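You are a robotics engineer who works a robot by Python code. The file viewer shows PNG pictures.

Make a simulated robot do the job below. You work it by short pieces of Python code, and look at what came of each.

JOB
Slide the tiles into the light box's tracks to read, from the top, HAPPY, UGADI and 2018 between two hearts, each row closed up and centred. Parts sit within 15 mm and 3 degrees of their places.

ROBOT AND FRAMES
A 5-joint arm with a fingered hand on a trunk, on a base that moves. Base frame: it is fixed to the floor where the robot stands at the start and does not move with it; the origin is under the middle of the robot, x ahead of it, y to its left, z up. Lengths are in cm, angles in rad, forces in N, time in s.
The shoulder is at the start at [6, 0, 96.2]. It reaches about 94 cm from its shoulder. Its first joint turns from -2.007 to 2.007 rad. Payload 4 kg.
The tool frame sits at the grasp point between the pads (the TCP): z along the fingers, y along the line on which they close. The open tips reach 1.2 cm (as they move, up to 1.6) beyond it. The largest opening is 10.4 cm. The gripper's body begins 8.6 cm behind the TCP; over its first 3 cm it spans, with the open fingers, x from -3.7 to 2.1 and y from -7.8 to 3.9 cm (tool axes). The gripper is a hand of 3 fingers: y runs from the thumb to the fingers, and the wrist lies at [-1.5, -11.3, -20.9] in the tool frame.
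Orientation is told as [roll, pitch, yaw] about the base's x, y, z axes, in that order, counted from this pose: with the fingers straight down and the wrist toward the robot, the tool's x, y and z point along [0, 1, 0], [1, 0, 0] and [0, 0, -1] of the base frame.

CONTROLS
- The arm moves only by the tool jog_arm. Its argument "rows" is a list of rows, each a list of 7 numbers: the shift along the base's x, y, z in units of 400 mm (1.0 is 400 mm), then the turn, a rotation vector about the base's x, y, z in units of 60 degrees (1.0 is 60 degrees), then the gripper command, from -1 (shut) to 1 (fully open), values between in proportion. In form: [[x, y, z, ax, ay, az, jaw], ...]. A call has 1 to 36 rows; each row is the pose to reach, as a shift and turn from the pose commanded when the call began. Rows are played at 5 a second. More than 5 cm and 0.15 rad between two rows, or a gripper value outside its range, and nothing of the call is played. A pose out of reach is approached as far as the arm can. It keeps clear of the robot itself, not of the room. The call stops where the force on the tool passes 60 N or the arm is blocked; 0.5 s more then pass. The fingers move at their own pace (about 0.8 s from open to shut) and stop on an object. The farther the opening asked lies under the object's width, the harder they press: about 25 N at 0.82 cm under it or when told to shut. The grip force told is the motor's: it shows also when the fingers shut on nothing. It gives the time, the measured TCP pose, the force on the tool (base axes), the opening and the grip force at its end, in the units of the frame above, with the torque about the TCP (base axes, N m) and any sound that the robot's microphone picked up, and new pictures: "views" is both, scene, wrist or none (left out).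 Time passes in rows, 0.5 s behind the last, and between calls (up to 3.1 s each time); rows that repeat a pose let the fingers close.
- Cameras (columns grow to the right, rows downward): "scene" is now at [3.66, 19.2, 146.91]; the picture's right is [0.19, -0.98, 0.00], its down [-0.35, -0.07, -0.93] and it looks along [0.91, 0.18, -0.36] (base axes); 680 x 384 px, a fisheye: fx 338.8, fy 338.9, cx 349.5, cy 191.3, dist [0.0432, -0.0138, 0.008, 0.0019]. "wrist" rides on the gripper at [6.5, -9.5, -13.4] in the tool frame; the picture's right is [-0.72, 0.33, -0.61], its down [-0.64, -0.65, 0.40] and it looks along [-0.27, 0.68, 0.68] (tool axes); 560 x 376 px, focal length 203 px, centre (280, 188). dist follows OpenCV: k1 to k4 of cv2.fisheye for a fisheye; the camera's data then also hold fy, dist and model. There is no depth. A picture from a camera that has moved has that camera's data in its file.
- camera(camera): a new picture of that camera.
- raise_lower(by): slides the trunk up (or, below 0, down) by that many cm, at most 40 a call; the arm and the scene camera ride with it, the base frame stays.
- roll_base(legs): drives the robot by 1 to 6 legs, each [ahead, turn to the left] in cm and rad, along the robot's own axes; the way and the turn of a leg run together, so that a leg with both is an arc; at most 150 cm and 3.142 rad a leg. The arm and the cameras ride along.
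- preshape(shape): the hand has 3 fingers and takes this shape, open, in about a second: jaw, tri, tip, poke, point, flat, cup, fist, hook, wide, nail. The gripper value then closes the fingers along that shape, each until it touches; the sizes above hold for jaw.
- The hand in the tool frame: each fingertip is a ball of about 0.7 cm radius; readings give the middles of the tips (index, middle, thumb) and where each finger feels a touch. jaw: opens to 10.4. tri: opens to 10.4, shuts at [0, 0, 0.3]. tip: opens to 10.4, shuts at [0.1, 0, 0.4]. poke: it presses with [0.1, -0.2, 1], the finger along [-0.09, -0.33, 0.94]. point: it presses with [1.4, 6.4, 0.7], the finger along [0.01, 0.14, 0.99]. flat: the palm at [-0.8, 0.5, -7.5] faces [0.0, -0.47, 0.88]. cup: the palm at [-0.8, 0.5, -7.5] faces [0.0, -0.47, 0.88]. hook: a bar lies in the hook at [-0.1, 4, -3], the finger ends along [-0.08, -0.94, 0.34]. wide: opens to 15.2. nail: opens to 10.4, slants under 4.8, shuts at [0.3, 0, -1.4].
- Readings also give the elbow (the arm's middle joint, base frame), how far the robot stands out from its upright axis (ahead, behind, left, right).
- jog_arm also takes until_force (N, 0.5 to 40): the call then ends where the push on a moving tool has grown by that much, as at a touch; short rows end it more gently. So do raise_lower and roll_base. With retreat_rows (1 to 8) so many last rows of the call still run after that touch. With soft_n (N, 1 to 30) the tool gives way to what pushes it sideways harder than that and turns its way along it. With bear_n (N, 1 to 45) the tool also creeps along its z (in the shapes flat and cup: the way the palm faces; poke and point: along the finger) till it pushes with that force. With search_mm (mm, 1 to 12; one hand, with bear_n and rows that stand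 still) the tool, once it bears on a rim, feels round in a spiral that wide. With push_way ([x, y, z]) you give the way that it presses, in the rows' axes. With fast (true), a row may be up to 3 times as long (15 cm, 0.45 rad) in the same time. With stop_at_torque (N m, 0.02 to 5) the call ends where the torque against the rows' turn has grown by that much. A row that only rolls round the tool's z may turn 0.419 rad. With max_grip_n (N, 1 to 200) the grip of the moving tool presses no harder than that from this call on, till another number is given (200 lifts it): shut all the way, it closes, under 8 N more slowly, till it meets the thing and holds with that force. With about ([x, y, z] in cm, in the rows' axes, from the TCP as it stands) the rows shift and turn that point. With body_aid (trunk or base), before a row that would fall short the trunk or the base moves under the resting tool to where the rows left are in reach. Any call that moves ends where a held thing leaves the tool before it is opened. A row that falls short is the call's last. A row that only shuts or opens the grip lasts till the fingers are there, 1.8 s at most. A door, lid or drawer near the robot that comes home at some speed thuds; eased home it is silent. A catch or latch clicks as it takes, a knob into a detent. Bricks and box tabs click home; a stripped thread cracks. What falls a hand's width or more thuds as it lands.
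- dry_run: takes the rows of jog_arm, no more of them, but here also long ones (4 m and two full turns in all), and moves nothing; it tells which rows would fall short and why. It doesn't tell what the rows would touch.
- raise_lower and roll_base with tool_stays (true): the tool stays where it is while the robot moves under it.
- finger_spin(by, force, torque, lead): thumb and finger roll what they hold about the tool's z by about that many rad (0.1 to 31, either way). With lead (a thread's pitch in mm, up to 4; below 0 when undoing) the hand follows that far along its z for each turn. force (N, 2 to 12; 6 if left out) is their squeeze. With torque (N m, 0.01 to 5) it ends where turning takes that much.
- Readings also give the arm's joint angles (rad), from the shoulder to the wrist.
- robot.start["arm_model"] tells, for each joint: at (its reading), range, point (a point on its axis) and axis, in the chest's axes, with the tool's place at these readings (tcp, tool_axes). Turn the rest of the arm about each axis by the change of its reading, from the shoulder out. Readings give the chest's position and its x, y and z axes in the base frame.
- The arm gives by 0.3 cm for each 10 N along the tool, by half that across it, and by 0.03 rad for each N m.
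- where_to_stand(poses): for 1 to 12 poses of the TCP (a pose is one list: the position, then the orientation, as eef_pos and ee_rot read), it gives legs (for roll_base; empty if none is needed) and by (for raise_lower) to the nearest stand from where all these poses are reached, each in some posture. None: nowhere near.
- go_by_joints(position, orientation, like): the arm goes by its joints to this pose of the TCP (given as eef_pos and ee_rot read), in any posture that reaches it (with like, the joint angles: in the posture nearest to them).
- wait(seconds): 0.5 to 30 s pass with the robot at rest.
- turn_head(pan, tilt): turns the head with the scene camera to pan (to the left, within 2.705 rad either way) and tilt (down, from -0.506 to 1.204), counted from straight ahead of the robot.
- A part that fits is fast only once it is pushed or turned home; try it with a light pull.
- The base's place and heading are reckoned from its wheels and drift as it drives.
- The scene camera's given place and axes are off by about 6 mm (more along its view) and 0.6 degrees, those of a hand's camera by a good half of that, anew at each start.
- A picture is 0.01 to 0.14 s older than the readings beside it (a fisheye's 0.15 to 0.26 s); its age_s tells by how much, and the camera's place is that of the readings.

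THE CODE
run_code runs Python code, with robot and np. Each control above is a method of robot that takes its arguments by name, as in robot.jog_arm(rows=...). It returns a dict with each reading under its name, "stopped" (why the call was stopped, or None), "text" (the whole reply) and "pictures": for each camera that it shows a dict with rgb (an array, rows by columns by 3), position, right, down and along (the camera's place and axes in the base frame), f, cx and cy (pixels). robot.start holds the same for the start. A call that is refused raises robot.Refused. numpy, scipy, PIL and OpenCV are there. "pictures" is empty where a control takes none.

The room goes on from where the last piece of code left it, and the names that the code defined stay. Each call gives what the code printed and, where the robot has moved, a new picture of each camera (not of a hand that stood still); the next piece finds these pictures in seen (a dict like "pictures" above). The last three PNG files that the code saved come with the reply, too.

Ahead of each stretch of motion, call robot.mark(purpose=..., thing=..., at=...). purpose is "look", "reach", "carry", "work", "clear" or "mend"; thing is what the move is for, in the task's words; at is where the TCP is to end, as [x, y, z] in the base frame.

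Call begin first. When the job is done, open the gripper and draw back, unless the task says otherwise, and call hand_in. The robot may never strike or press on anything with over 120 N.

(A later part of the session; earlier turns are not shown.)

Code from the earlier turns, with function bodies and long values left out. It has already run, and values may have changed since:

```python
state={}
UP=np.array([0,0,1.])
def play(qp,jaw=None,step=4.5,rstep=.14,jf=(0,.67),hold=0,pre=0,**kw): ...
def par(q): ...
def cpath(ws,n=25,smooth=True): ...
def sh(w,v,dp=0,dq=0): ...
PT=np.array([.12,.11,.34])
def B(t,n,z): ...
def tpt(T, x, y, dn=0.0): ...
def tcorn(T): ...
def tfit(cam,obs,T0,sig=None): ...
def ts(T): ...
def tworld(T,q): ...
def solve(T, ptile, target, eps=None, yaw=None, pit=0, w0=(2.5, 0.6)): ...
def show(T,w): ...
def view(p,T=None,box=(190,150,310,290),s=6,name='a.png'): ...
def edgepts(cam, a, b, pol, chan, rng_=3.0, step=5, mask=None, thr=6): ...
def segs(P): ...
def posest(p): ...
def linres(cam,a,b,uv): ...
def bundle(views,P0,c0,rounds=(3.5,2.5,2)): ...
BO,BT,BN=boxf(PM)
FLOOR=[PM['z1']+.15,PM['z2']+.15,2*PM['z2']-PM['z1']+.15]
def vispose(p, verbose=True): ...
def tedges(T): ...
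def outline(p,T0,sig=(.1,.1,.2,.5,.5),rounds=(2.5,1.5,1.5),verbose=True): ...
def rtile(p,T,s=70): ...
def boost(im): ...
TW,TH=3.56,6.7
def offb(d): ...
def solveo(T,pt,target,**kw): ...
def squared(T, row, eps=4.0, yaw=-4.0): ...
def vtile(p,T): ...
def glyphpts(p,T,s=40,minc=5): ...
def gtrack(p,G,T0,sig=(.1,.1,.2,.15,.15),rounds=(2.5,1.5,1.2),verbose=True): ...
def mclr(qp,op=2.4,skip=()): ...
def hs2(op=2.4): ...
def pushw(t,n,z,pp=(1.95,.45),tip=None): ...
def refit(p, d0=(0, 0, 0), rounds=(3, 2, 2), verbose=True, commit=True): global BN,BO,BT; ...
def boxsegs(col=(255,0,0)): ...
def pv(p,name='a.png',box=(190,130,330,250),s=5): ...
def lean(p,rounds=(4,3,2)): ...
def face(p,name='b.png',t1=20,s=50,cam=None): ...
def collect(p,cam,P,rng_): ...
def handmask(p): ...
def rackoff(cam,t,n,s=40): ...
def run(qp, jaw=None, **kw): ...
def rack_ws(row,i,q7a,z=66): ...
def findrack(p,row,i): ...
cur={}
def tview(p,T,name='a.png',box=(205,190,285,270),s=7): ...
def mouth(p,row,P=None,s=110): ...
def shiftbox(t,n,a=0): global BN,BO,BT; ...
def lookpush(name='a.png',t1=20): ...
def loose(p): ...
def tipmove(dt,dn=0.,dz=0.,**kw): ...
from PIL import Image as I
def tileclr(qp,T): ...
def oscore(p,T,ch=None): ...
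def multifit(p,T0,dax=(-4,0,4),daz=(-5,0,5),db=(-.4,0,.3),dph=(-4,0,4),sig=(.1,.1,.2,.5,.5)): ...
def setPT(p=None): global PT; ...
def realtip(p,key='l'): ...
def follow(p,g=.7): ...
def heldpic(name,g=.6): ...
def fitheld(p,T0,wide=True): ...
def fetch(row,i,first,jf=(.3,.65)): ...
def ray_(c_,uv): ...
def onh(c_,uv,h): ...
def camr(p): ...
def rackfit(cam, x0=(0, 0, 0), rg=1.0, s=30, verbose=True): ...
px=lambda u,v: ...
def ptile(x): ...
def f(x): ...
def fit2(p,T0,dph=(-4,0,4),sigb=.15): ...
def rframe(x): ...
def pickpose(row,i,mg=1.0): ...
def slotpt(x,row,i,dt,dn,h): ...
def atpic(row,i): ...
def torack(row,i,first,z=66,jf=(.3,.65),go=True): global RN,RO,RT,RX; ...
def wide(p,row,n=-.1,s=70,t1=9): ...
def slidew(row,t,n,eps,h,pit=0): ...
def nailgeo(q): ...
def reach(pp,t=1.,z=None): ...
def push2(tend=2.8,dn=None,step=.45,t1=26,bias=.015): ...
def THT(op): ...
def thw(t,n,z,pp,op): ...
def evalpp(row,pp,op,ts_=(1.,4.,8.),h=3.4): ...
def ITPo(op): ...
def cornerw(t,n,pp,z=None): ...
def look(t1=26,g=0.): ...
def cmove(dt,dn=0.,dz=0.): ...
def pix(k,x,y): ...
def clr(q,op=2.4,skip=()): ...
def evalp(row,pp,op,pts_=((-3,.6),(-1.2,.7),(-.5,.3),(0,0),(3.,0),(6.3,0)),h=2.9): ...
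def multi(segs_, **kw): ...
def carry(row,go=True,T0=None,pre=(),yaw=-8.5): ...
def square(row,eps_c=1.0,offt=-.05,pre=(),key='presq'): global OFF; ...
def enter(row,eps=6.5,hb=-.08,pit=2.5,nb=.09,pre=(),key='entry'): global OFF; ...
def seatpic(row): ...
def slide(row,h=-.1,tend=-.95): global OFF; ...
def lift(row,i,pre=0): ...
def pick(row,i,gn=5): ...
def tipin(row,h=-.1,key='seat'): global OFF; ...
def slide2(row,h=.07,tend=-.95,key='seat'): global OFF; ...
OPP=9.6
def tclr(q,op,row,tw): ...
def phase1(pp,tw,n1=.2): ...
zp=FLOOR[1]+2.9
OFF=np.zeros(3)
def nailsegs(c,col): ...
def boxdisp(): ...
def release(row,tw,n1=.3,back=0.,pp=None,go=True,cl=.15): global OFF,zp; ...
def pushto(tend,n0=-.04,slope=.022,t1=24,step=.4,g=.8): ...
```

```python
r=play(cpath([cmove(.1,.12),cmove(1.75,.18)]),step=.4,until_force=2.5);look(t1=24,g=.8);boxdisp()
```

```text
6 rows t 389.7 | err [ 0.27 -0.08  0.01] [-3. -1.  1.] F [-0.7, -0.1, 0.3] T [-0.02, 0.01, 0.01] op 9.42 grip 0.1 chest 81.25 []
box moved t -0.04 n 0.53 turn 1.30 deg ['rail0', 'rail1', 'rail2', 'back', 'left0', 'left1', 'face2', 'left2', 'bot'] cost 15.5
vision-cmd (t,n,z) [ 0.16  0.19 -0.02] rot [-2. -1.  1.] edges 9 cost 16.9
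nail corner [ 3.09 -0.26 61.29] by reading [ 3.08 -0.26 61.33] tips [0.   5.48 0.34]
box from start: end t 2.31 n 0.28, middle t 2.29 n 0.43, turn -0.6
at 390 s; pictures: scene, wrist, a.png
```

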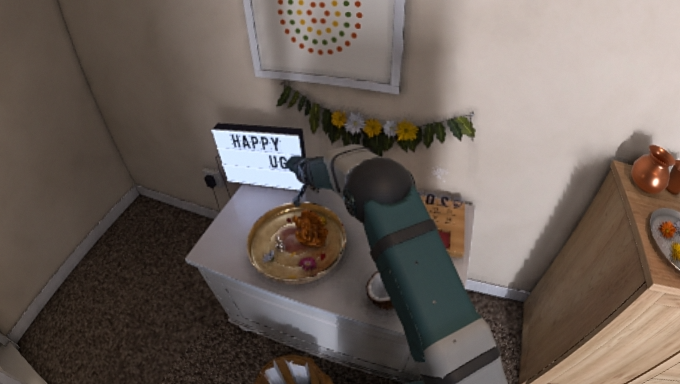

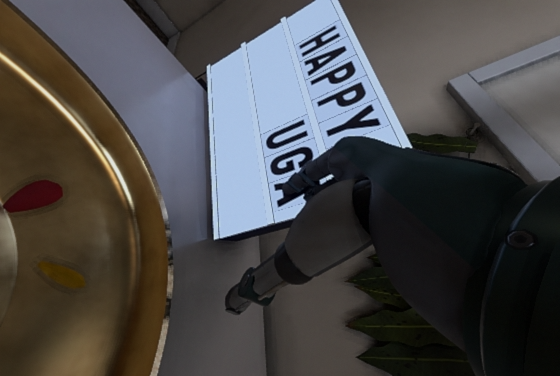

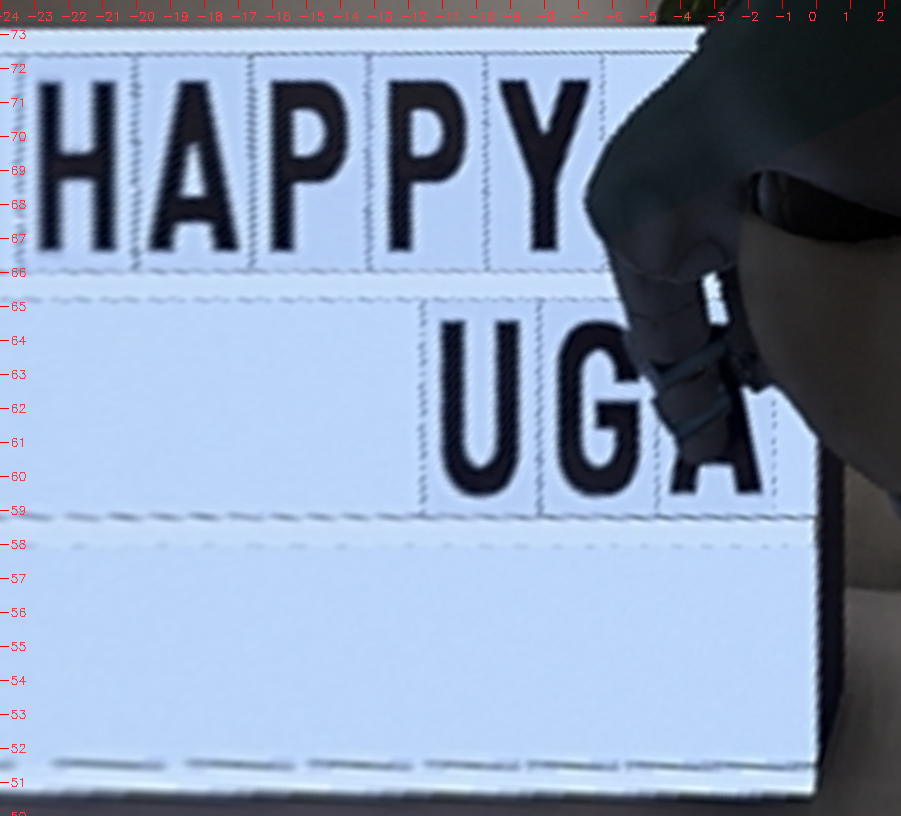

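```python
follow(cur['push'],1.)
def restroke(te,tend,pp=None,n0=-.03,slope=.05,t1=24,step=.8):
    global OFF
    pp=pp or tuple(par(state['qc'])[3:]);OFF=.06*BT+.07*BN-.04*UP;t,n,z=cur['nc'];z=zp-.2
    C=lambda t,n:cornerw(t,n,pp,z)
    back=[cmove(-.25,-.3),C(max(te-.3,min(t-.6,te)),-.55),C(te-.75,-.3),C(te-.6,n0)]
    fw=[C(tend,n0+slope*(tend-te+.6))]
    robot.mark(purpose='mend',thing='set the nail behind the tile again and push',at=[float(x) for x in fw[-1][:3]])
    sg=[dict(ws=back,step=.5),dict(ws=fw,step=step)]
    qs,n_=multi(sg,dry=True);c_=mclr(qs,OPP,skip=('i1',));print(n_,c_);assert min(v[0] for v in c_.values())>.2
    r=multi(sg);look(t1=t1,g=.9);boxdisp()
restroke(1.2,2.8)
```

```text
box moved t -0.01 n 0.11 turn 0.26 deg ['rail0', 'rail1', 'rail2', 'back', 'left0', 'left1', 'face2', 'left2', 'bot'] cost 15.4
12 {'box': (1.5, 'i2'), 'wall': (10.9, 'i1'), 'idol': (2.3, 'cam'), 'plate': (3.9, 'thumb'), 'table': (6.9, 'thumb'), 'coco': (20.4, 'wr')}
12 rows t 392.4 | err [ 0.07  0.04 -0.07] [-5.  3.  2.] F [-0.2, 0.3, -0.5] T [-0.04, -0.01, -0.01] op 9.42 grip 0.1 chest 81.25 []
box moved t -0.02 n 0.20 turn 0.53 deg ['rail0', 'rail1', 'rail2', 'back', 'left1', 'face2', 'left2', 'bot'] cost 15.0
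vision-cmd (t,n,z) [ 0.09  0.12 -0.04] rot [-4.  4.  2.] edges 8 cost 15.0
nail corner [ 2.87 -0.05 61.26] by reading [ 2.87 -0.05 61.3 ] tips [0.   5.48 0.34]
box from start: end t 2.28 n 0.57, middle t 2.29 n 0.52, turn 0.2
at 392 s; pictures: scene, wrist, a.png
```

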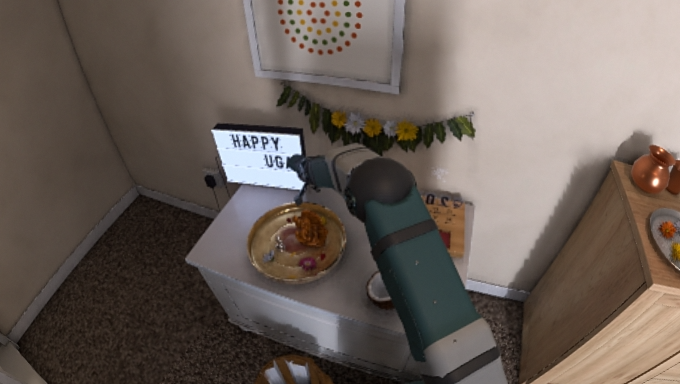

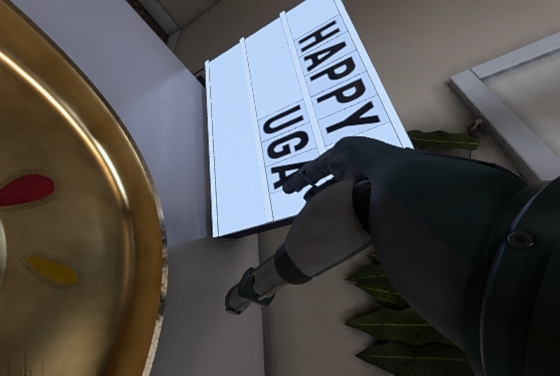

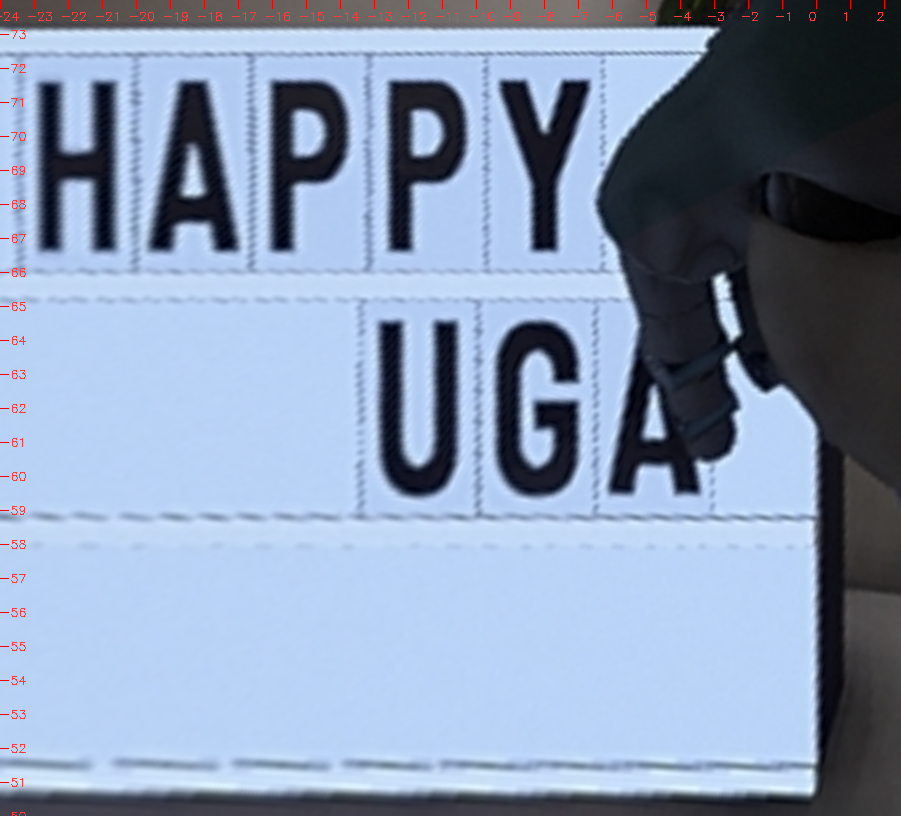

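```python
def away(row):
    return [cmove(-.5,-1.0,.2),np.r_[B(-5,-4.,(66.5,64.5,61.5)[row]),2.4,-.9],np.r_[B(-12,-3.5,65.5),2.7,-1.3]]
first=away(1);ws,wg=rack_ws(1,3,first[-1][4]);qp=cpath(first+ws);c_=mclr(qp[:75],9.6,skip=('i1',));c2=mclr(qp,3.)
assert min(v[0] for v in list(c_.values())+list(c2.values()))>.5,(c_,c2)
torack(1,3,first)
```

```text
{'box': (2.2, 'mid'), 'wall': (2.3, 'wr'), 'idol': (2.4, 'cam'), 'plate': (5.2, 'thumb'), 'table': (7.8, 'thumb'), 'coco': (14.7, 'i3')}
lowest tip over the rack 59.7
22 rows t 397.3 | err [ 0.03  0.02 -0.2 ] [ 1. -1.  5.] F [0.8, -0.1, 0.6] T [0.0, 0.02, -0.01] op 2.15 grip 0.1 chest 81.25 []
rack at t 0.48 n -1.48 turn 5.07 deg, 11 labels, rms 0.03
rack at t 0.48 n -1.42 turn 5.40 deg, 11 labels, rms 0.02
4 rows t 398.6 | err [0.2  0.09 0.01] [-0. -1.  5.] F [-0.5, -0.2, 0.4] T [0.01, 0.0, 0.01] op 2.15 grip 0.1 chest 81.25 []
rack at t 0.38 n -1.54 turn 5.09 deg, 10 labels, rms 0.01
pinch from slot middle [1.13 0.03 3.68] read h 3.69 [0.09 1.89 0.49] [ 0.04 -1.99  0.34]
at 399 s; pictures: scene, wrist, a.png
```

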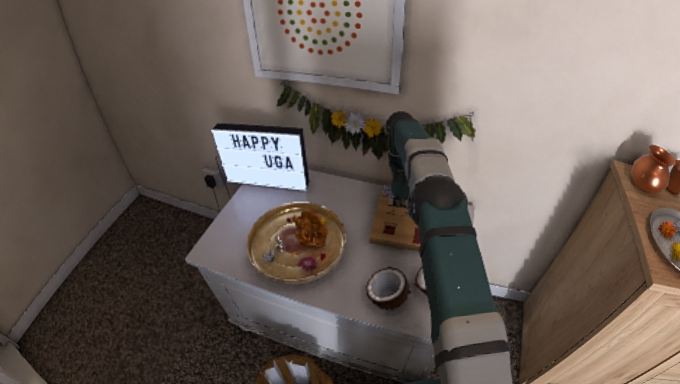

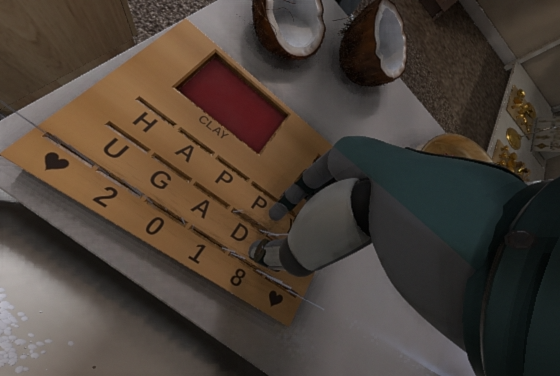

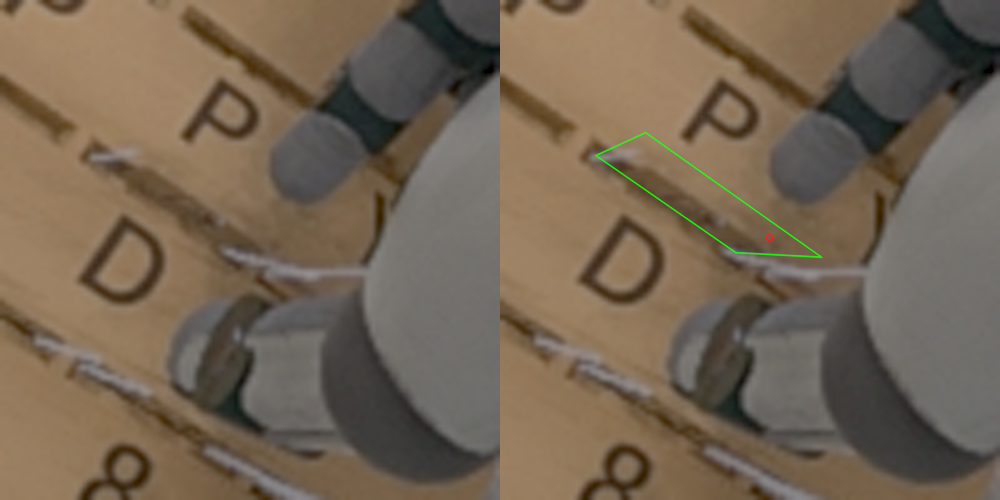

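```python
ok=pick(1,3);print(ok)
if ok: carry(1)
```

```text
cock [23.  23.  -0.8  5.7]
2 rows t 400.3 | err [0.07 0.02 0.01] [ 1. -2.  3.] F [-1.0, 1.3, -0.3] T [0.05, 0.05, 0.0] op 0.0 grip 5.1 chest 81.25 ['touch: [[0.01, 0.24, 0.59], -, [-0.02, -0.34, -0.47]]']
[[0.05, 0.68, 0.57], [-0.97, -0.49, -5.2], [0.01, -0.71, 0.36]]
8 rows t 402.5 | err [ 0.17 -0.03 -0.07] [ 0. -4. 10.] F [-0.3, -0.8, -0.6] T [0.01, -0.03, 0.0] op 0.0 grip 4.4 chest 81.25 ['touch: [[0.05, 0.05, 0.4], -, [0.17, -0.01, 0.25]]']
[[0.1, 0.53, 0.41], [-0.87, -0.34, -5.75], [0.03, -0.59, 0.25]]
rack at t 0.45 n -1.37 turn 5.38 deg, 10 labels, rms 0.02
True
{'box': (5.3, 'thumb'), 'wall': (1.1, 'i3'), 'idol': (9.2, 'i3'), 'plate': (11.0, 'thumb'), 'table': (9.7, 'thumb'), 'coco': (14.2, 'i3')}
tile lowest 56.2 to other tiles (0.7, (1, 4, 0)) max t -1.09
34 rows t 409.4 | err [-0.03  0.12  0.03] [-6.  2.  6.] F [-1.0, -0.3, -0.2] T [0.04, -0.04, -0.02] op 0.0 grip 3.7 chest 81.25 ['touch: [[0.11, 0.15, 0.41], -, [0.11, 0.04, 0.38]]']
box moved t -0.04 n -0.04 turn -0.11 deg ['rail0', 'rail1', 'rail2', 'toplip', 'topb', 'back', 'face0', 'face1', 'face2', 'bot'] cost 9.5
vision-cmd (t,n,z) [ 0.1  -0.05  0.05] rot [-6.  3.  7.] edges 10 cost 9.5
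fit 48.6 ax 5.8 az 8.4 phi 6.7 a 2.87 b 1.27 {'L': 15.6, 'To': 8.0, 'Bo': 4.1, 'R': 4.8}
seen: eps,yaw,pit [32.  -8.8 -3.8] pinch [-6.15  0.84 62.45] {'TL': array([-4.4 ,  1.37, 65.01]), 'BL': array([-0.86,  0.92, 59.34]), 'BR': array([-3.81,  0.38, 57.54]), 'TR': array([-7.35,  0.83, 63.21])}
at 409 s; pictures: scene, wrist, b.png, a.png
```

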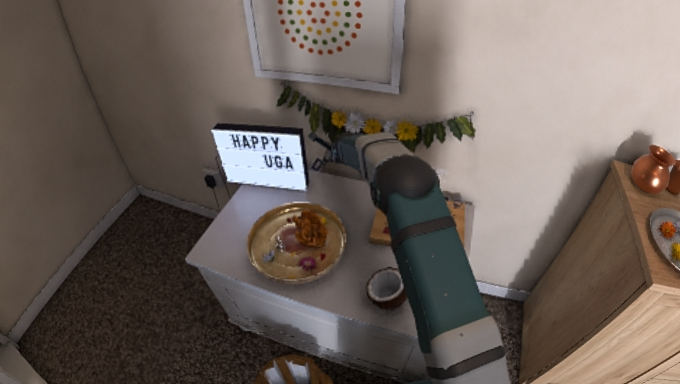

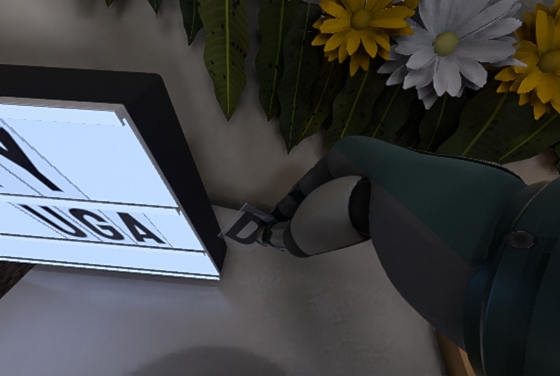

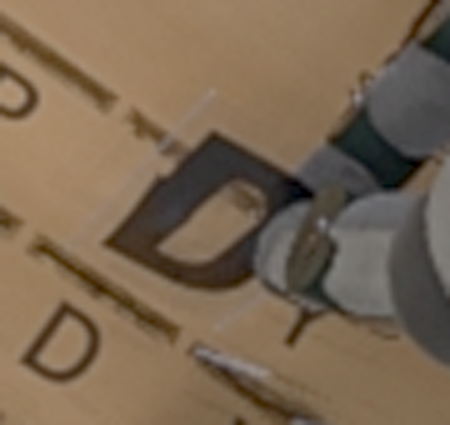

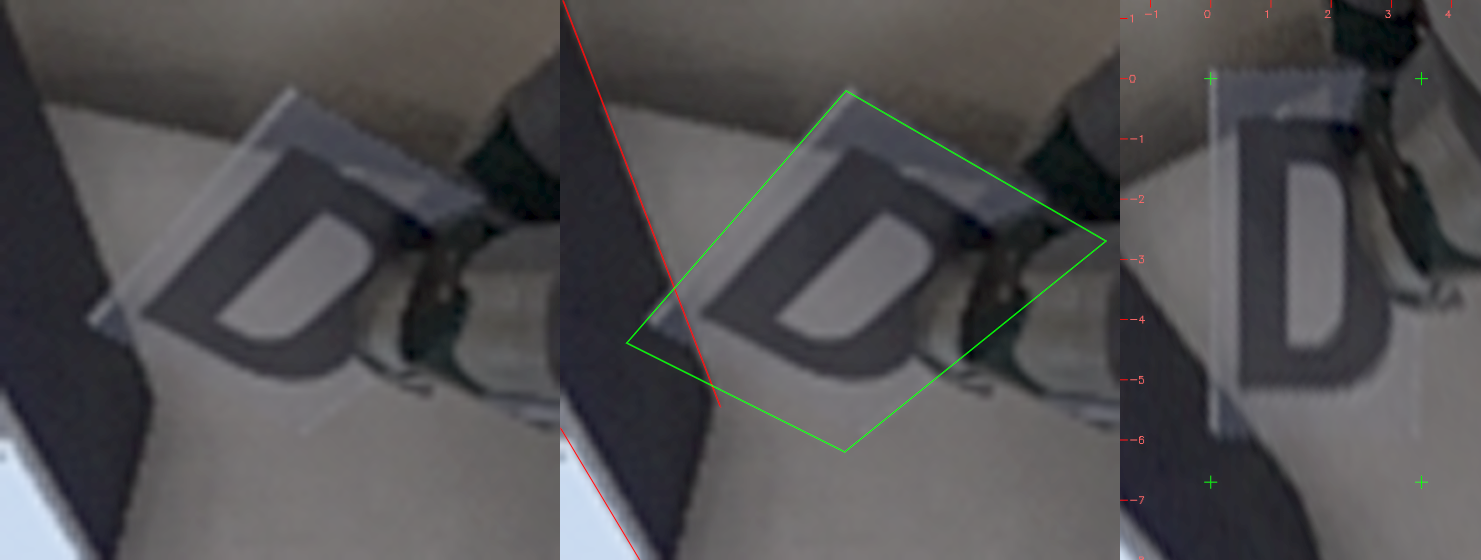

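```python
p=cur['presq']
for T0 in ([4,3,6.7,2.8,1.35],[2,2,6.7,2.8,1.35],[4,1,6.7,2.8,1.35]):
    T=fitheld(p,np.r_[np.radians(T0[:3]),T0[3:]])
vtile(p,T);tview(p,T)
```

```text
fit 49.4 ax 4.7 az 4.3 phi 7.9 a 2.86 b 1.36 {'L': 13.8, 'To': 7.9, 'Bo': 9.3, 'R': 1.7}
fit 49.1 ax 4.6 az 4.3 phi 7.9 a 2.86 b 1.35 {'L': 13.7, 'To': 7.9, 'Bo': 8.9, 'R': 1.8}
fit 49.4 ax 4.8 az 4.4 phi 7.9 a 2.86 b 1.36 {'L': 13.8, 'To': 7.9, 'Bo': 9.3, 'R': 1.7}
seen: eps,yaw,pit [ 30.  -10.2  -0.3] pinch [-6.15  0.84 62.45] {'TL': array([-4.39,  1.36, 65.04]), 'BL': array([-1.04,  1.32, 59.24]), 'BR': array([-4.02,  0.7 , 57.51]), 'TR': array([-7.37,  0.73, 63.32])}
at 409 s; pictures: a.png
```

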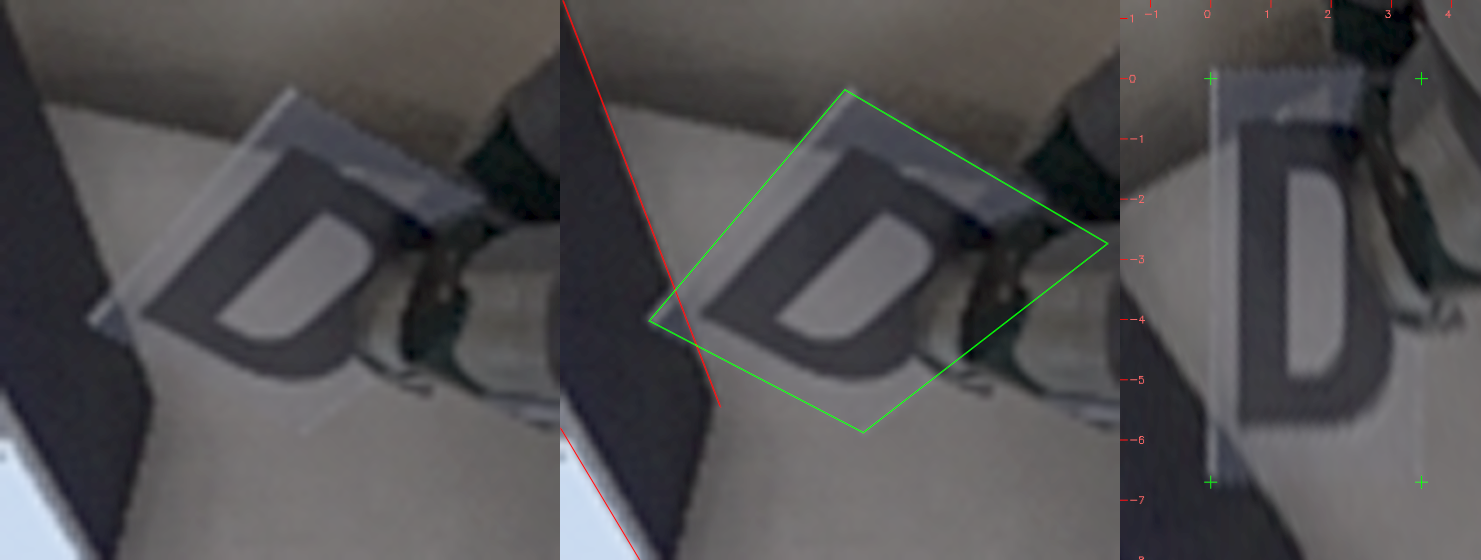

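```python
cur['T']=T;cur['G']=glyphpts(p,T)
square(1)
```

```text
q [-0.2   1.11  0.9   0.32  0.98] e 0.01 eps,yaw,pit [ 1.  -7.3 -5.4] pinch [-2.87  1.56 64.52] TL [-0.06  2.05 65.89] BL [ 0.06  1.42 59.22] BR [-3.41  0.98 59.2 ]
expect ax 4.8 az 4.4 phi 33.5 a 2.86 b 1.36
16 rows t 413.0 | err [ 0.23 -0.    0.01] [-6.  1.  4.] F [0.3, -0.5, -0.6] T [-0.03, -0.05, -0.01] op 0.0 grip 4.1 chest 81.25 ['touch: [[0.19, 0.11, 0.4], -, [0.22, -0.04, 0.31]]']
box moved t 0.21 n 0.13 turn 0.20 deg ['rail0', 'rail1', 'rail2', 'toplip', 'topb', 'back', 'face0', 'face2', 'left2', 'bot'] cost 4.4
vision-cmd (t,n,z) [0.02 0.19 0.12] rot [-5.  1.  2.] edges 10 cost 5.2
fit 46.6 ax 5.4 az 4.0 phi 34.7 a 2.98 b 1.35 {'L': 7.9, 'To': 10.6, 'Bo': 10.5, 'R': 1.3}
glyph ax 5.7 az 4.6 phi 33.7 a 2.91 b 1.35 n 164 of 638 mad 0.15
seen: eps,yaw,pit [ 5.5 -4.   3.1] pinch [-3.86 -1.14 64.37] {'TL': array([-1.06, -1.  , 66.01]), 'BL': array([-0.42, -0.64, 59.35]), 'BR': array([-3.9 , -0.89, 59.  ]), 'TR': array([-4.54, -1.25, 65.66])}
at 413 s; pictures: scene, wrist, a.png
```

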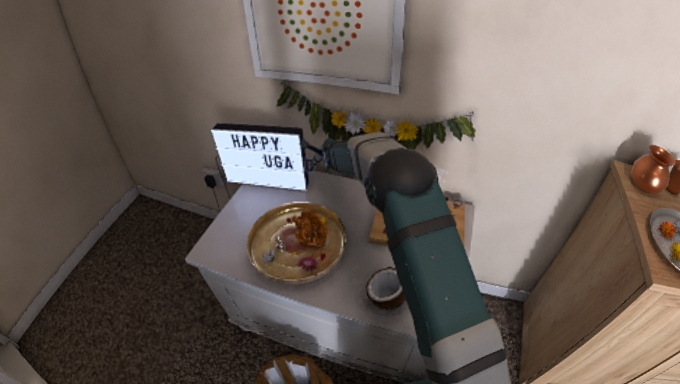

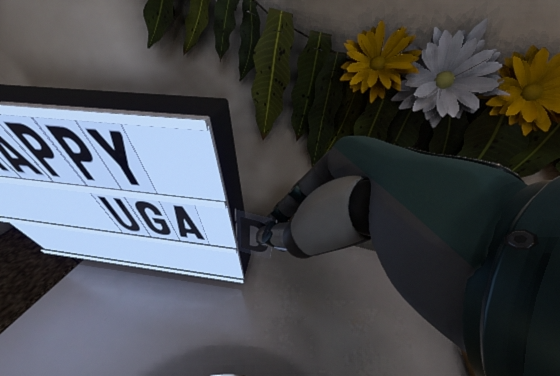

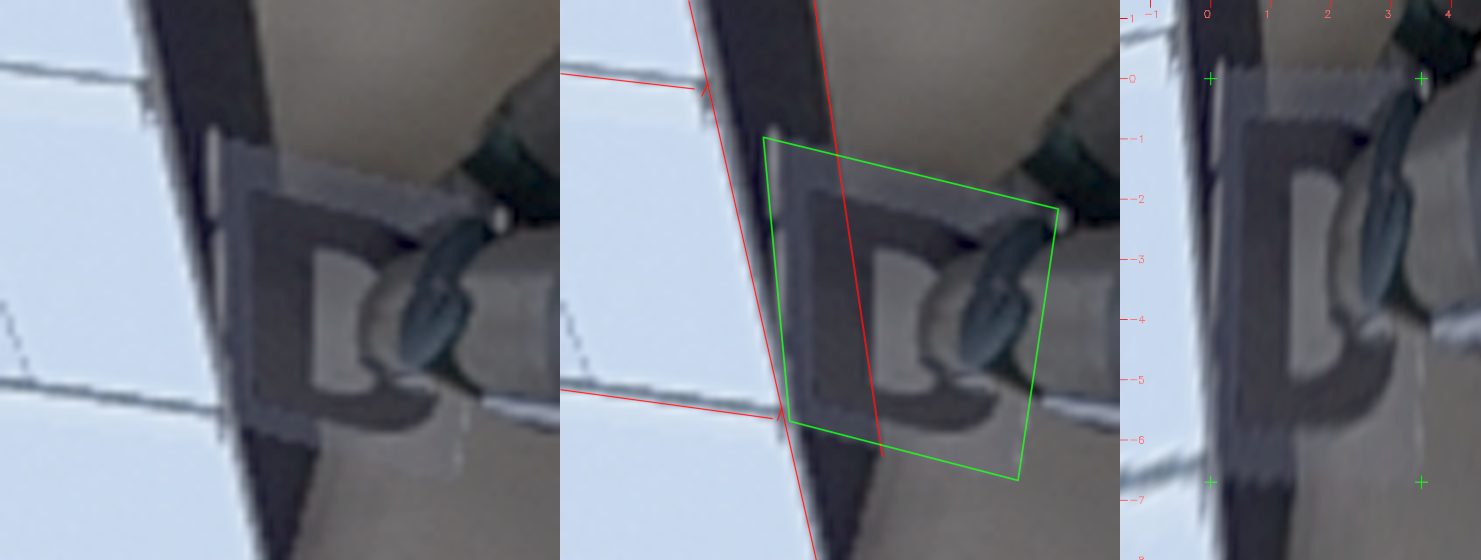

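```python
p=cur['entry'];follow(p,.6);vispose(p)
enter(1)
```

```text
box moved t 0.08 n 0.05 turn 0.08 deg ['rail0', 'rail1', 'rail2', 'toplip', 'topb', 'back', 'face0', 'face2', 'left2', 'bot'] cost 4.4
vision-cmd (t,n,z) [0.07 0.22 0.13] rot [-5.  0.  3.] edges 10 cost 4.6
q [-0.21  1.03  1.16  0.01  0.95] e 0.01 eps,yaw,pit [ 6.5 -4.7  2.5] pinch [-3.11 -0.51 63.4 ] TL [-0.34 -0.32 65.08] BL [ 0.41 -0.03 58.43] BR [-3.05 -0.32 58.02]
6 rows t 414.6 | err [-0.03  0.03  0.09] [-2.  3.  2.] F [-0.8, -0.6, 1.0] T [0.01, -0.01, 0.02] op 0.0 grip 4.4 chest 81.25 ['touch: [[0.1, 0.1, 0.36], -, [0.09, -0.01, 0.44]]']
box moved t -0.02 n -0.04 turn 0.05 deg ['rail0', 'rail1', 'rail2', 'toplip', 'topb', 'back', 'face0', 'face2', 'left2', 'bot'] cost 5.8
vision-cmd (t,n,z) [0.03 0.02 0.08] rot [-2.  2.  2.] edges 10 cost 5.9
fit 46.3 ax 4.6 az 3.5 phi 28.2 a 2.86 b 1.53 {'L': 8.3, 'To': 9.8, 'Bo': 10.2, 'R': 1.5}
glyph ax 7.7 az 5.6 phi 27.3 a 2.84 b 1.65 n 171 of 638 mad 0.20
free seen: eps,yaw,pit [ 6.4 -4.6  2.4] pinch [-3.06 -0.59 63.48] {'TL': array([-0.29, -0.41, 65.15]), 'BL': array([ 0.45, -0.12, 58.5 ]), 'BR': array([-3.01, -0.4 , 58.1 ]), 'TR': array([-3.76, -0.69, 64.76])}
seen: eps,yaw,pit [12.3 -5.6  3.2] pinch [-3.06 -0.59 63.48] {'TL': array([-0.61, -0.39, 65.59]), 'BL': array([ 0.81, -0.02, 59.05]), 'BR': array([-2.59, -0.36, 58.29]), 'TR': array([-4.01, -0.74, 64.83])}
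bottom edge over floor at the mouth 0.29 (free -0.13)
at 415 s; pictures: scene, wrist, a.png, b.png
```

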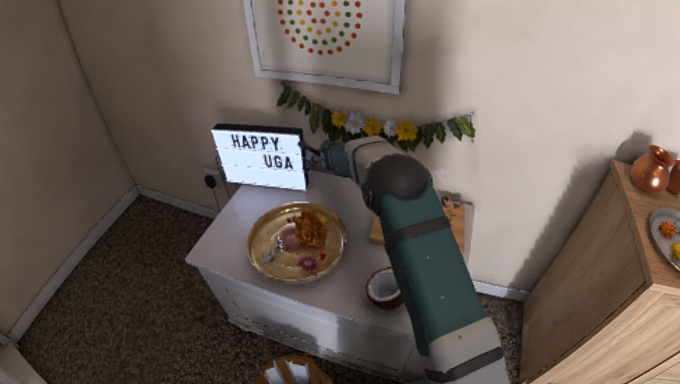

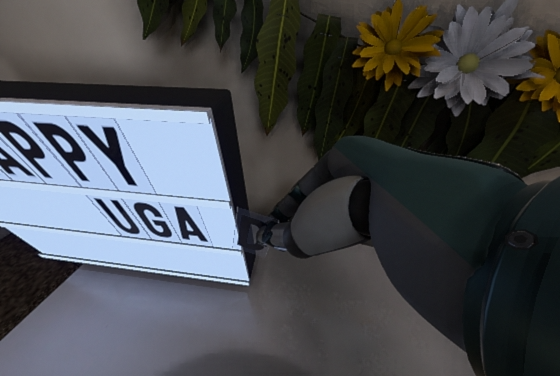

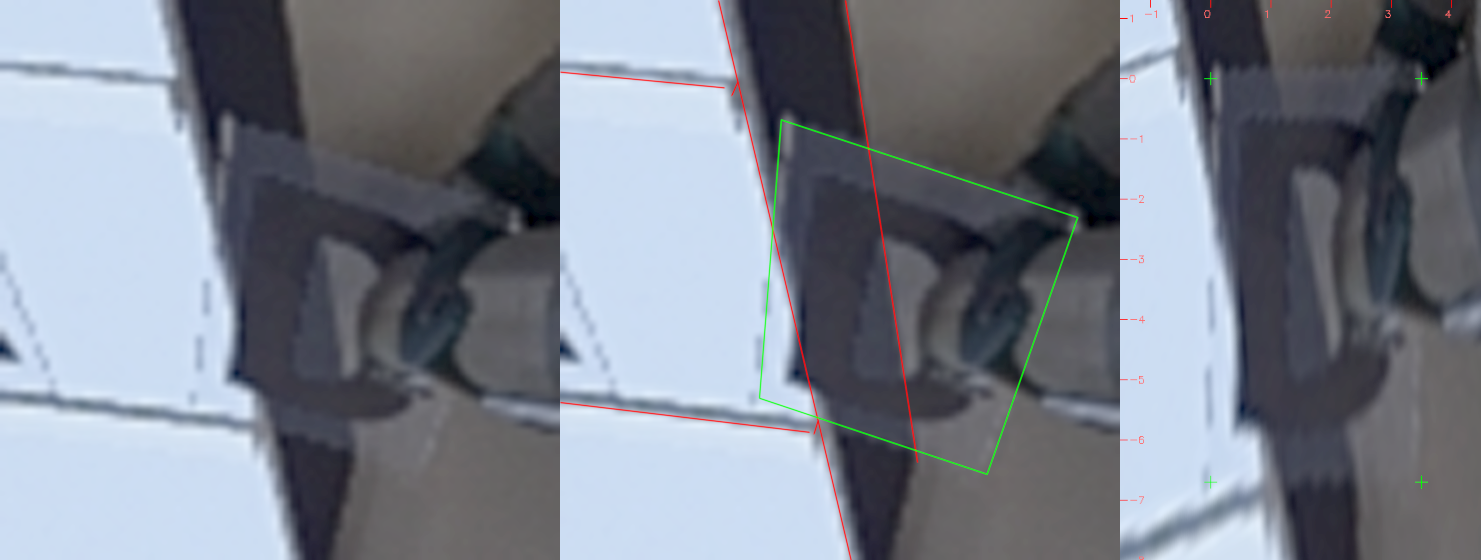

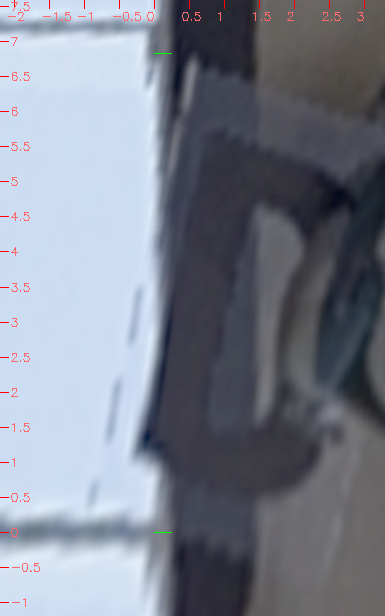

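```python
Ts=cur['Ts'];print(ts(Ts));OFF=np.zeros(3)
for ph in (28,31,34,37,40,43,46):
    T_=cur['T'].copy();T_[2]=np.radians(ph);print(ph,end=' ');w=solveo(T_,tpt(T_,0,TH),(.44,.05,FLOOR[1]),eps=6.5,pit=2.5);show(T_,w)
    w=solveo(T_,PT,(-1.,-.03,FLOOR[1]+5.3),eps=2.6,pit=0);print('   ',end='');show(T_,w)
boxdisp()
```

```text
ax 4.6 az 3.5 phi 28.2 a 2.86 b 1.53
28 q [-0.21  1.05  1.07  0.12  0.82] e 0.01 eps,yaw,pit [ 6.5 -0.2  2.5] pinch [-3.09 -0.19 63.56] TL [-0.31 -0.24 65.23] BL [ 0.45  0.06 58.58] BR [-3.03  0.05 58.18]
   q [-0.24  1.12  0.88  0.31  0.76] e 0.01 eps,yaw,pit [2.6 3.  0. ] pinch [-0.99 -0.02 63.88] TL [ 1.89 -0.18 65.36] BL [ 2.19 -0.18 58.67] BR [-1.3   0.01 58.51]
31 q [-0.21  1.04  1.11  0.07  0.88] e 0.01 eps,yaw,pit [ 6.5 -2.5  2.5] pinch [-3.08 -0.31 63.55] TL [-0.31 -0.24 65.23] BL [ 0.45  0.06 58.58] BR [-3.03 -0.1  58.18]
   q [-0.23  1.11  0.93  0.26  0.83] e 0.01 eps,yaw,pit [2.6 0.5 0. ] pinch [-0.99 -0.02 63.88] TL [ 1.89 -0.05 65.36] BL [ 2.19 -0.05 58.67] BR [-1.3  -0.02 58.51]
34 q [-0.21  1.03  1.15  0.02  0.94] e 0.01 eps,yaw,pit [ 6.5 -4.7  2.5] pinch [-3.08 -0.42 63.55] TL [-0.31 -0.24 65.23] BL [ 0.45  0.06 58.58] BR [-3.02 -0.23 58.17]
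   q [-0.23  1.09  0.97  0.2   0.89] e 0.01 eps,yaw,pit [ 2.6 -1.8  0. ] pinch [-0.99 -0.02 63.88] TL [ 1.89  0.07 65.36] BL [ 2.19  0.07 58.67] BR [-1.3  -0.04 58.51]
37 q [-0.21  1.03  1.18 -0.04  1.  ] e 0.01 eps,yaw,pit [ 6.5 -6.7  2.5] pinch [-3.06 -0.52 63.55] TL [-0.31 -0.24 65.23] BL [ 0.45  0.06 58.58] BR [-3.   -0.35 58.17]
   q [-0.23  1.08  1.01  0.14  0.95] e 0.01 eps,yaw,pit [ 2.6 -4.   0. ] pinch [-0.99 -0.02 63.88] TL [ 1.88  0.18 65.36] BL [ 2.19  0.18 58.67] BR [-1.3  -0.06 58.51]
40 q [-0.21  1.02  1.22 -0.09  1.05] e 0.01 eps,yaw,pit [ 6.5 -8.4  2.5] pinch [-3.05 -0.61 63.54] TL [-0.31 -0.24 65.23] BL [ 0.45  0.06 58.58] BR [-2.99 -0.46 58.17]
   q [-0.23  1.07  1.05  0.09  1.  ] e 0.01 eps,yaw,pit [ 2.6 -5.9  0. ] pinch [-0.99 -0.02 63.88] TL [ 1.88  0.28 65.36] BL [ 2.18  0.28 58.67] BR [-1.3  -0.08 58.51]
43 q [-0.21  1.02  1.25 -0.15  1.1 ] e 0.01 eps,yaw,pit [  6.5 -10.1   2.5] pinch [-3.04 -0.69 63.54] TL [-0.31 -0.24 65.23] BL [ 0.45  0.06 58.58] BR [-2.97 -0.56 58.16]
   q [-0.23  1.07  1.09  0.03  1.06] e 0.01 eps,yaw,pit [ 2.6 -7.7  0. ] pinch [-0.99 -0.02 63.88] TL [ 1.86  0.37 65.36] BL [ 2.17  0.37 58.67] BR [-1.3  -0.1  58.51]
46 q [-0.21  1.02  1.27 -0.21  1.15] e 0.01 eps,yaw,pit [  6.5 -11.6   2.5] pinch [-3.02 -0.77 63.54] TL [-0.31 -0.24 65.23] BL [ 0.45  0.06 58.58] BR [-2.96 -0.64 58.16]
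   q [-0.23  1.06  1.12 -0.03  1.11] e 0.01 eps,yaw,pit [ 2.6 -9.3 -0. ] pinch [-0.99 -0.02 63.88] TL [ 1.85  0.45 65.36] BL [ 2.16  0.45 58.67] BR [-1.29 -0.11 58.51]
box from start: end t 2.42 n 0.63, middle t 2.43 n 0.56, turn 0.3
at 415 s; pictures: none, as the robot has not moved
```

```python
T=cur['T'].copy();T[2]=np.radians(28.5);T[3]=2.88;T[4]=1.48;cur['T']=T
OFF=.03*BT+.05*BN+.06*UP;F=FLOOR[1]
w0=par(state['qc']);wB=solveo(T,tpt(T,0,TH),(.46,.04,F+.55),eps=6.5,pit=2.5);show(T,wB)
wm=(w0+wB)/2;wm=sh(wm,.2*UP-.05*BN);show(T,wm)
robot.mark(purpose='mend',thing='lift tile D off the lip and into the groove',at=[float(x) for x in wB[:3]])
r=play(cpath([sh(w0,.35*UP),wm,wB]),step=.45,rstep=.05)
p=heldpic('entry');T2=fit2(p,T,dph=(-3,0,3));vtile(p,T2);tview(p,T2);I.fromarray(mouth(p,1,s=70)).save('b.png')
```

```text
q [-0.21  1.04  1.08  0.12  0.83] e 0.01 eps,yaw,pit [ 6.5 -0.5  2.5] pinch [-3.01 -0.26 63.93] TL [-0.32 -0.3  65.72] BL [ 0.44 -0.   59.07] BR [-3.04 -0.03 58.67]
q [-0.21  1.03  1.12  0.07  0.89] e 0.01 eps,yaw,pit [ 9.3 -2.5  2.7] pinch [-3.05 -0.48 63.86] TL [-0.45 -0.42 65.79] BL [ 0.64 -0.1  59.19] BR [-2.81 -0.26 58.62]
5 rows t 416.0 | err [ 0.17 -0.22 -0.13] [-5.  2.  2.] F [-0.3, -0.3, 0.0] T [-0.01, -0.01, 0.02] op 0.0 grip 3.9 chest 81.25 ['touch: [[0.0, 0.06, 0.41], -, [0.11, 0.02, 0.29]]']
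box moved t -0.13 n 0.08 turn 0.01 deg ['rail0', 'rail1', 'rail2', 'toplip', 'topb', 'back', 'face0', 'face2', 'left2', 'bot'] cost 5.1
vision-cmd (t,n,z) [-0.07  0.25 -0.06] rot [-5.  0.  3.] edges 10 cost 5.7
fit 39.4 ax 5.9 az 6.3 phi 32.5 a 2.62 b 1.51 {'L': 5.0, 'To': 8.9, 'Bo': 10.5}
glyph ax 7.8 az 7.2 phi 32.2 a 2.59 b 1.58 n 68 of 638 mad 0.24
seen: eps,yaw,pit [2.5 1.9 1.2] pinch [-3.01 -0.05 63.86] {'TL': array([-0.48, -0.17, 65.51]), 'BL': array([-0.19, -0.03, 58.82]), 'BR': array([-3.68,  0.08, 58.67]), 'TR': array([-3.97, -0.06, 65.37])}
at 416 s; pictures: scene, wrist, a.png, b.png
```

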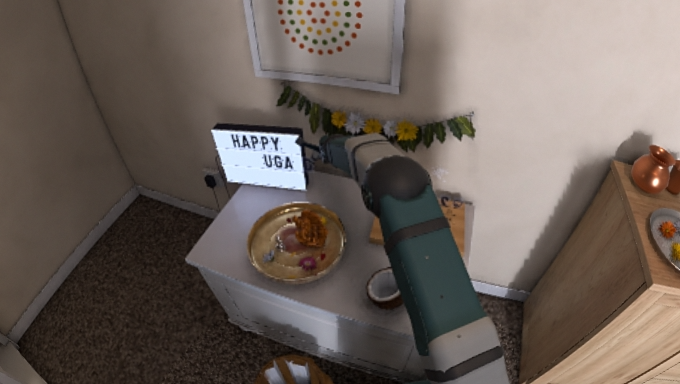

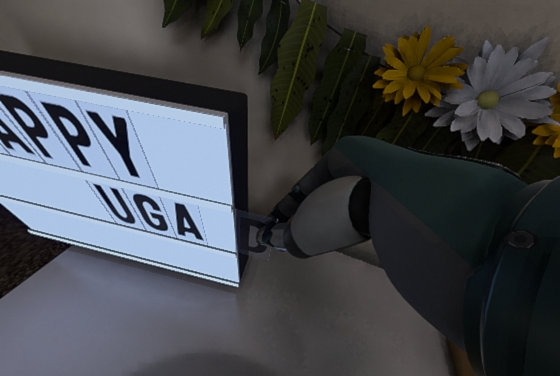

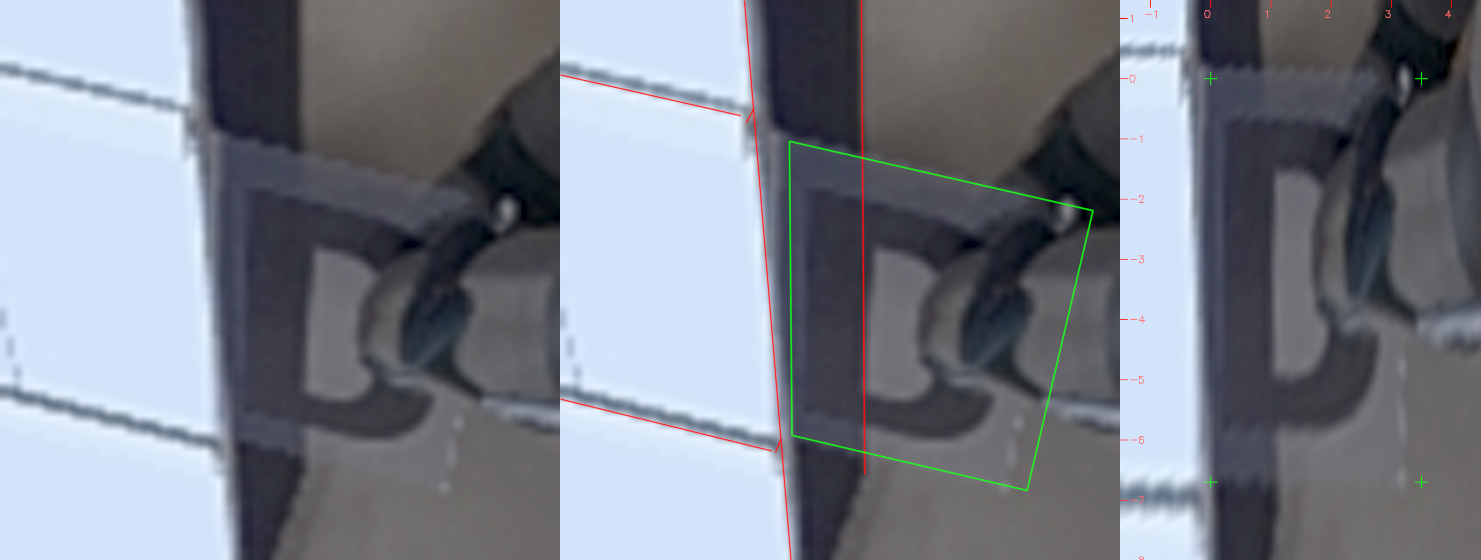

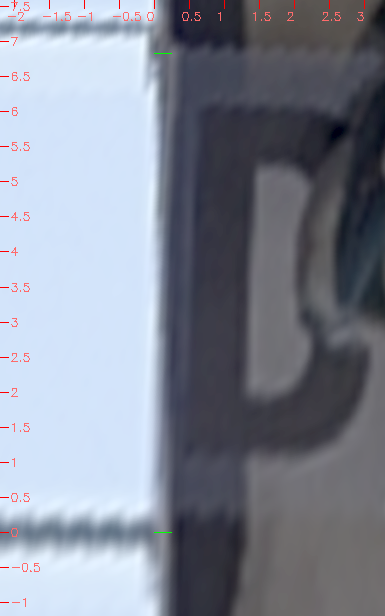

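```python
T0=np.r_[np.radians([5.5,4.3,34.2]),2.94,1.35]
Tg=gtrack(p,cur['G'],T0,sig=(.04,.04,.08,.08,.08),rounds=(1.5,1.2))
vtile(p,T0);vtile(p,Tg);tview(p,Tg);print(p['tips'])
```

```text
glyph ax 6.3 az 6.6 phi 32.4 a 2.88 b 1.52 n 200 of 638 mad 0.17
seen: eps,yaw,pit [ 0.6 -0.7  2.5] pinch [-3.01 -0.05 63.86] {'TL': array([-0.08, -0.08, 65.24]), 'BL': array([-0.02,  0.22, 58.55]), 'BR': array([-3.52,  0.18, 58.51]), 'TR': array([-3.58, -0.12, 65.2 ])}
seen: eps,yaw,pit [2.4 1.3 1.1] pinch [-3.01 -0.05 63.86] {'TL': array([-0.2 , -0.15, 65.5 ]), 'BL': array([ 0.09, -0.02, 58.81]), 'BR': array([-3.41,  0.06, 58.66]), 'TR': array([-3.69, -0.07, 65.35])}
[[ 0.1   0.45  0.52]
 [-0.86 -0.32 -5.46]
 [ 0.03 -0.59  0.25]]
at 416 s; pictures: a.png
```

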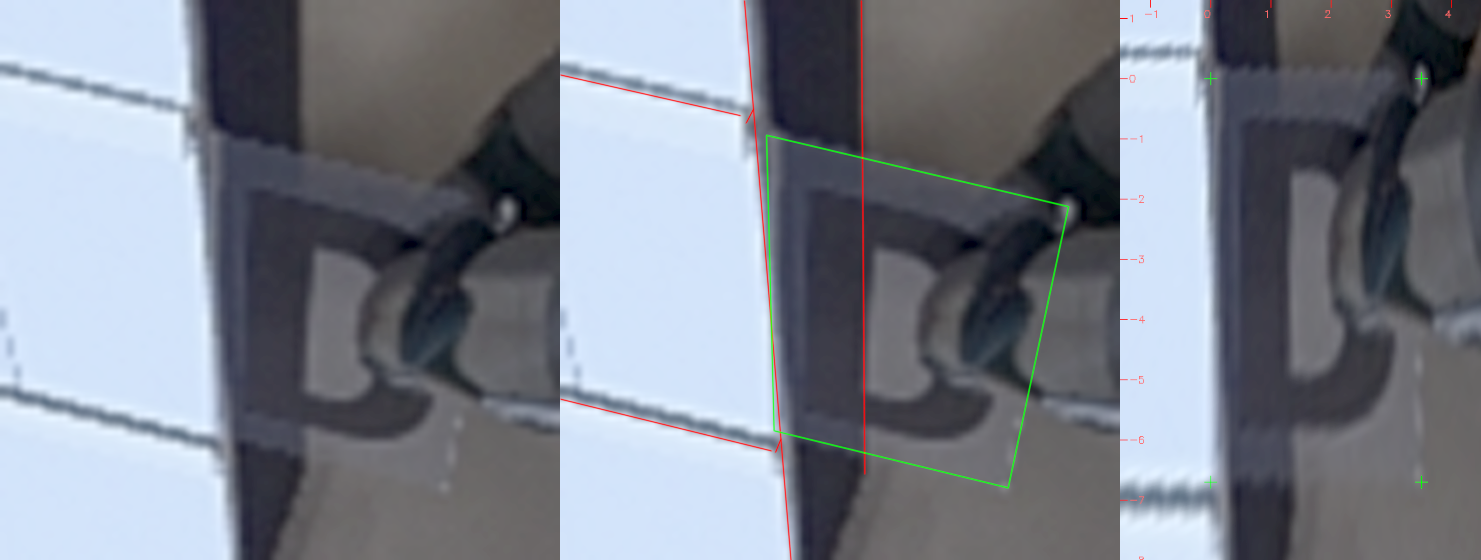

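```python
T=np.r_[np.radians([5.8,4.6,32.6]),2.88,1.5];cur['T']=T
OFF=.0*BT+.12*BN+.0*UP;w0=par(state['qc'])
wA=solveo(T,tpt(T,0,TH),(.35,-.05,F+.55),eps=5.5,pit=2.5);wB=solveo(T,tpt(T,0,TH),(.45,.17,F+.45),eps=6.5,pit=2.5);wC=sh(wB,-(.45+.06)*UP)
for w in (wA,wB,wC):show(T,w)
r=play(cpath([sh(w0,.25*UP-.2*BN),wA,wB,wC]),step=.4,rstep=.05)
seatpic(1)
```

```text
q [-0.21  1.03  1.13  0.06  0.89] e 0.01 eps,yaw,pit [ 5.5 -2.5  2.5] pinch [-3.   -0.52 64.02] TL [-0.28 -0.46 65.79] BL [ 0.36 -0.16 59.13] BR [-3.12 -0.32 58.79]
q [-0.21  1.03  1.13  0.05  0.91] e 0.01 eps,yaw,pit [ 6.5 -3.3  2.5] pinch [-2.99 -0.34 63.86] TL [-0.3  -0.24 65.68] BL [ 0.46  0.06 59.03] BR [-3.01 -0.14 58.63]
q [-0.21  1.04  1.13  0.04  0.91] e 0.01 eps,yaw,pit [ 6.5 -3.3  2.5] pinch [-2.99 -0.34 63.35] TL [-0.3  -0.24 65.17] BL [ 0.46  0.06 58.52] BR [-3.01 -0.14 58.12]
6 rows t 417.5 | err [-0.1  -0.01  0.12] [-6. -3.  7.] F [-0.8, -0.3, 0.7] T [0.01, 0.01, -0.02] op 0.0 grip 3.7 chest 81.25 ['touch: [[0.06, 0.1, 0.38], -, [0.1, -0.02, 0.48]]']
box moved t -0.01 n -0.09 turn 0.09 deg ['rail0', 'rail1', 'rail2', 'toplip', 'topb', 'back', 'face0', 'face2', 'left2', 'bot'] cost 4.9
vision-cmd (t,n,z) [-0.11  0.03  0.1 ] rot [-7. -3.  6.] edges 10 cost 5.3
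fit 38.2 ax 6.2 az 5.8 phi 30.7 a 2.82 b 1.52 {'L': 1.9, 'To': 9.8, 'Bo': 10.6, 'R': 2.0}
glyph ax 6.7 az 6.6 phi 30.3 a 2.84 b 1.54 n 158 of 638 mad 0.19
free seen: eps,yaw,pit [ 6.3 -3.   2.9] pinch [-3.09 -0.27 63.45] {'TL': array([-0.4 , -0.2 , 65.26]), 'BL': array([ 0.34,  0.14, 58.61]), 'BR': array([-3.14, -0.04, 58.22]), 'TR': array([-3.87, -0.38, 64.87])}
seen: eps,yaw,pit [ 8.5 -1.5  1.9] pinch [-3.09 -0.27 63.45] {'TL': array([-0.52, -0.25, 65.38]), 'BL': array([ 0.47, -0.03, 58.76]), 'BR': array([-2.99, -0.12, 58.24]), 'TR': array([-3.98, -0.34, 64.86])}
bottom edge over floor at the mouth 0.10 (free -0.01)
at 417 s; pictures: scene, wrist, a.png, b.png
```

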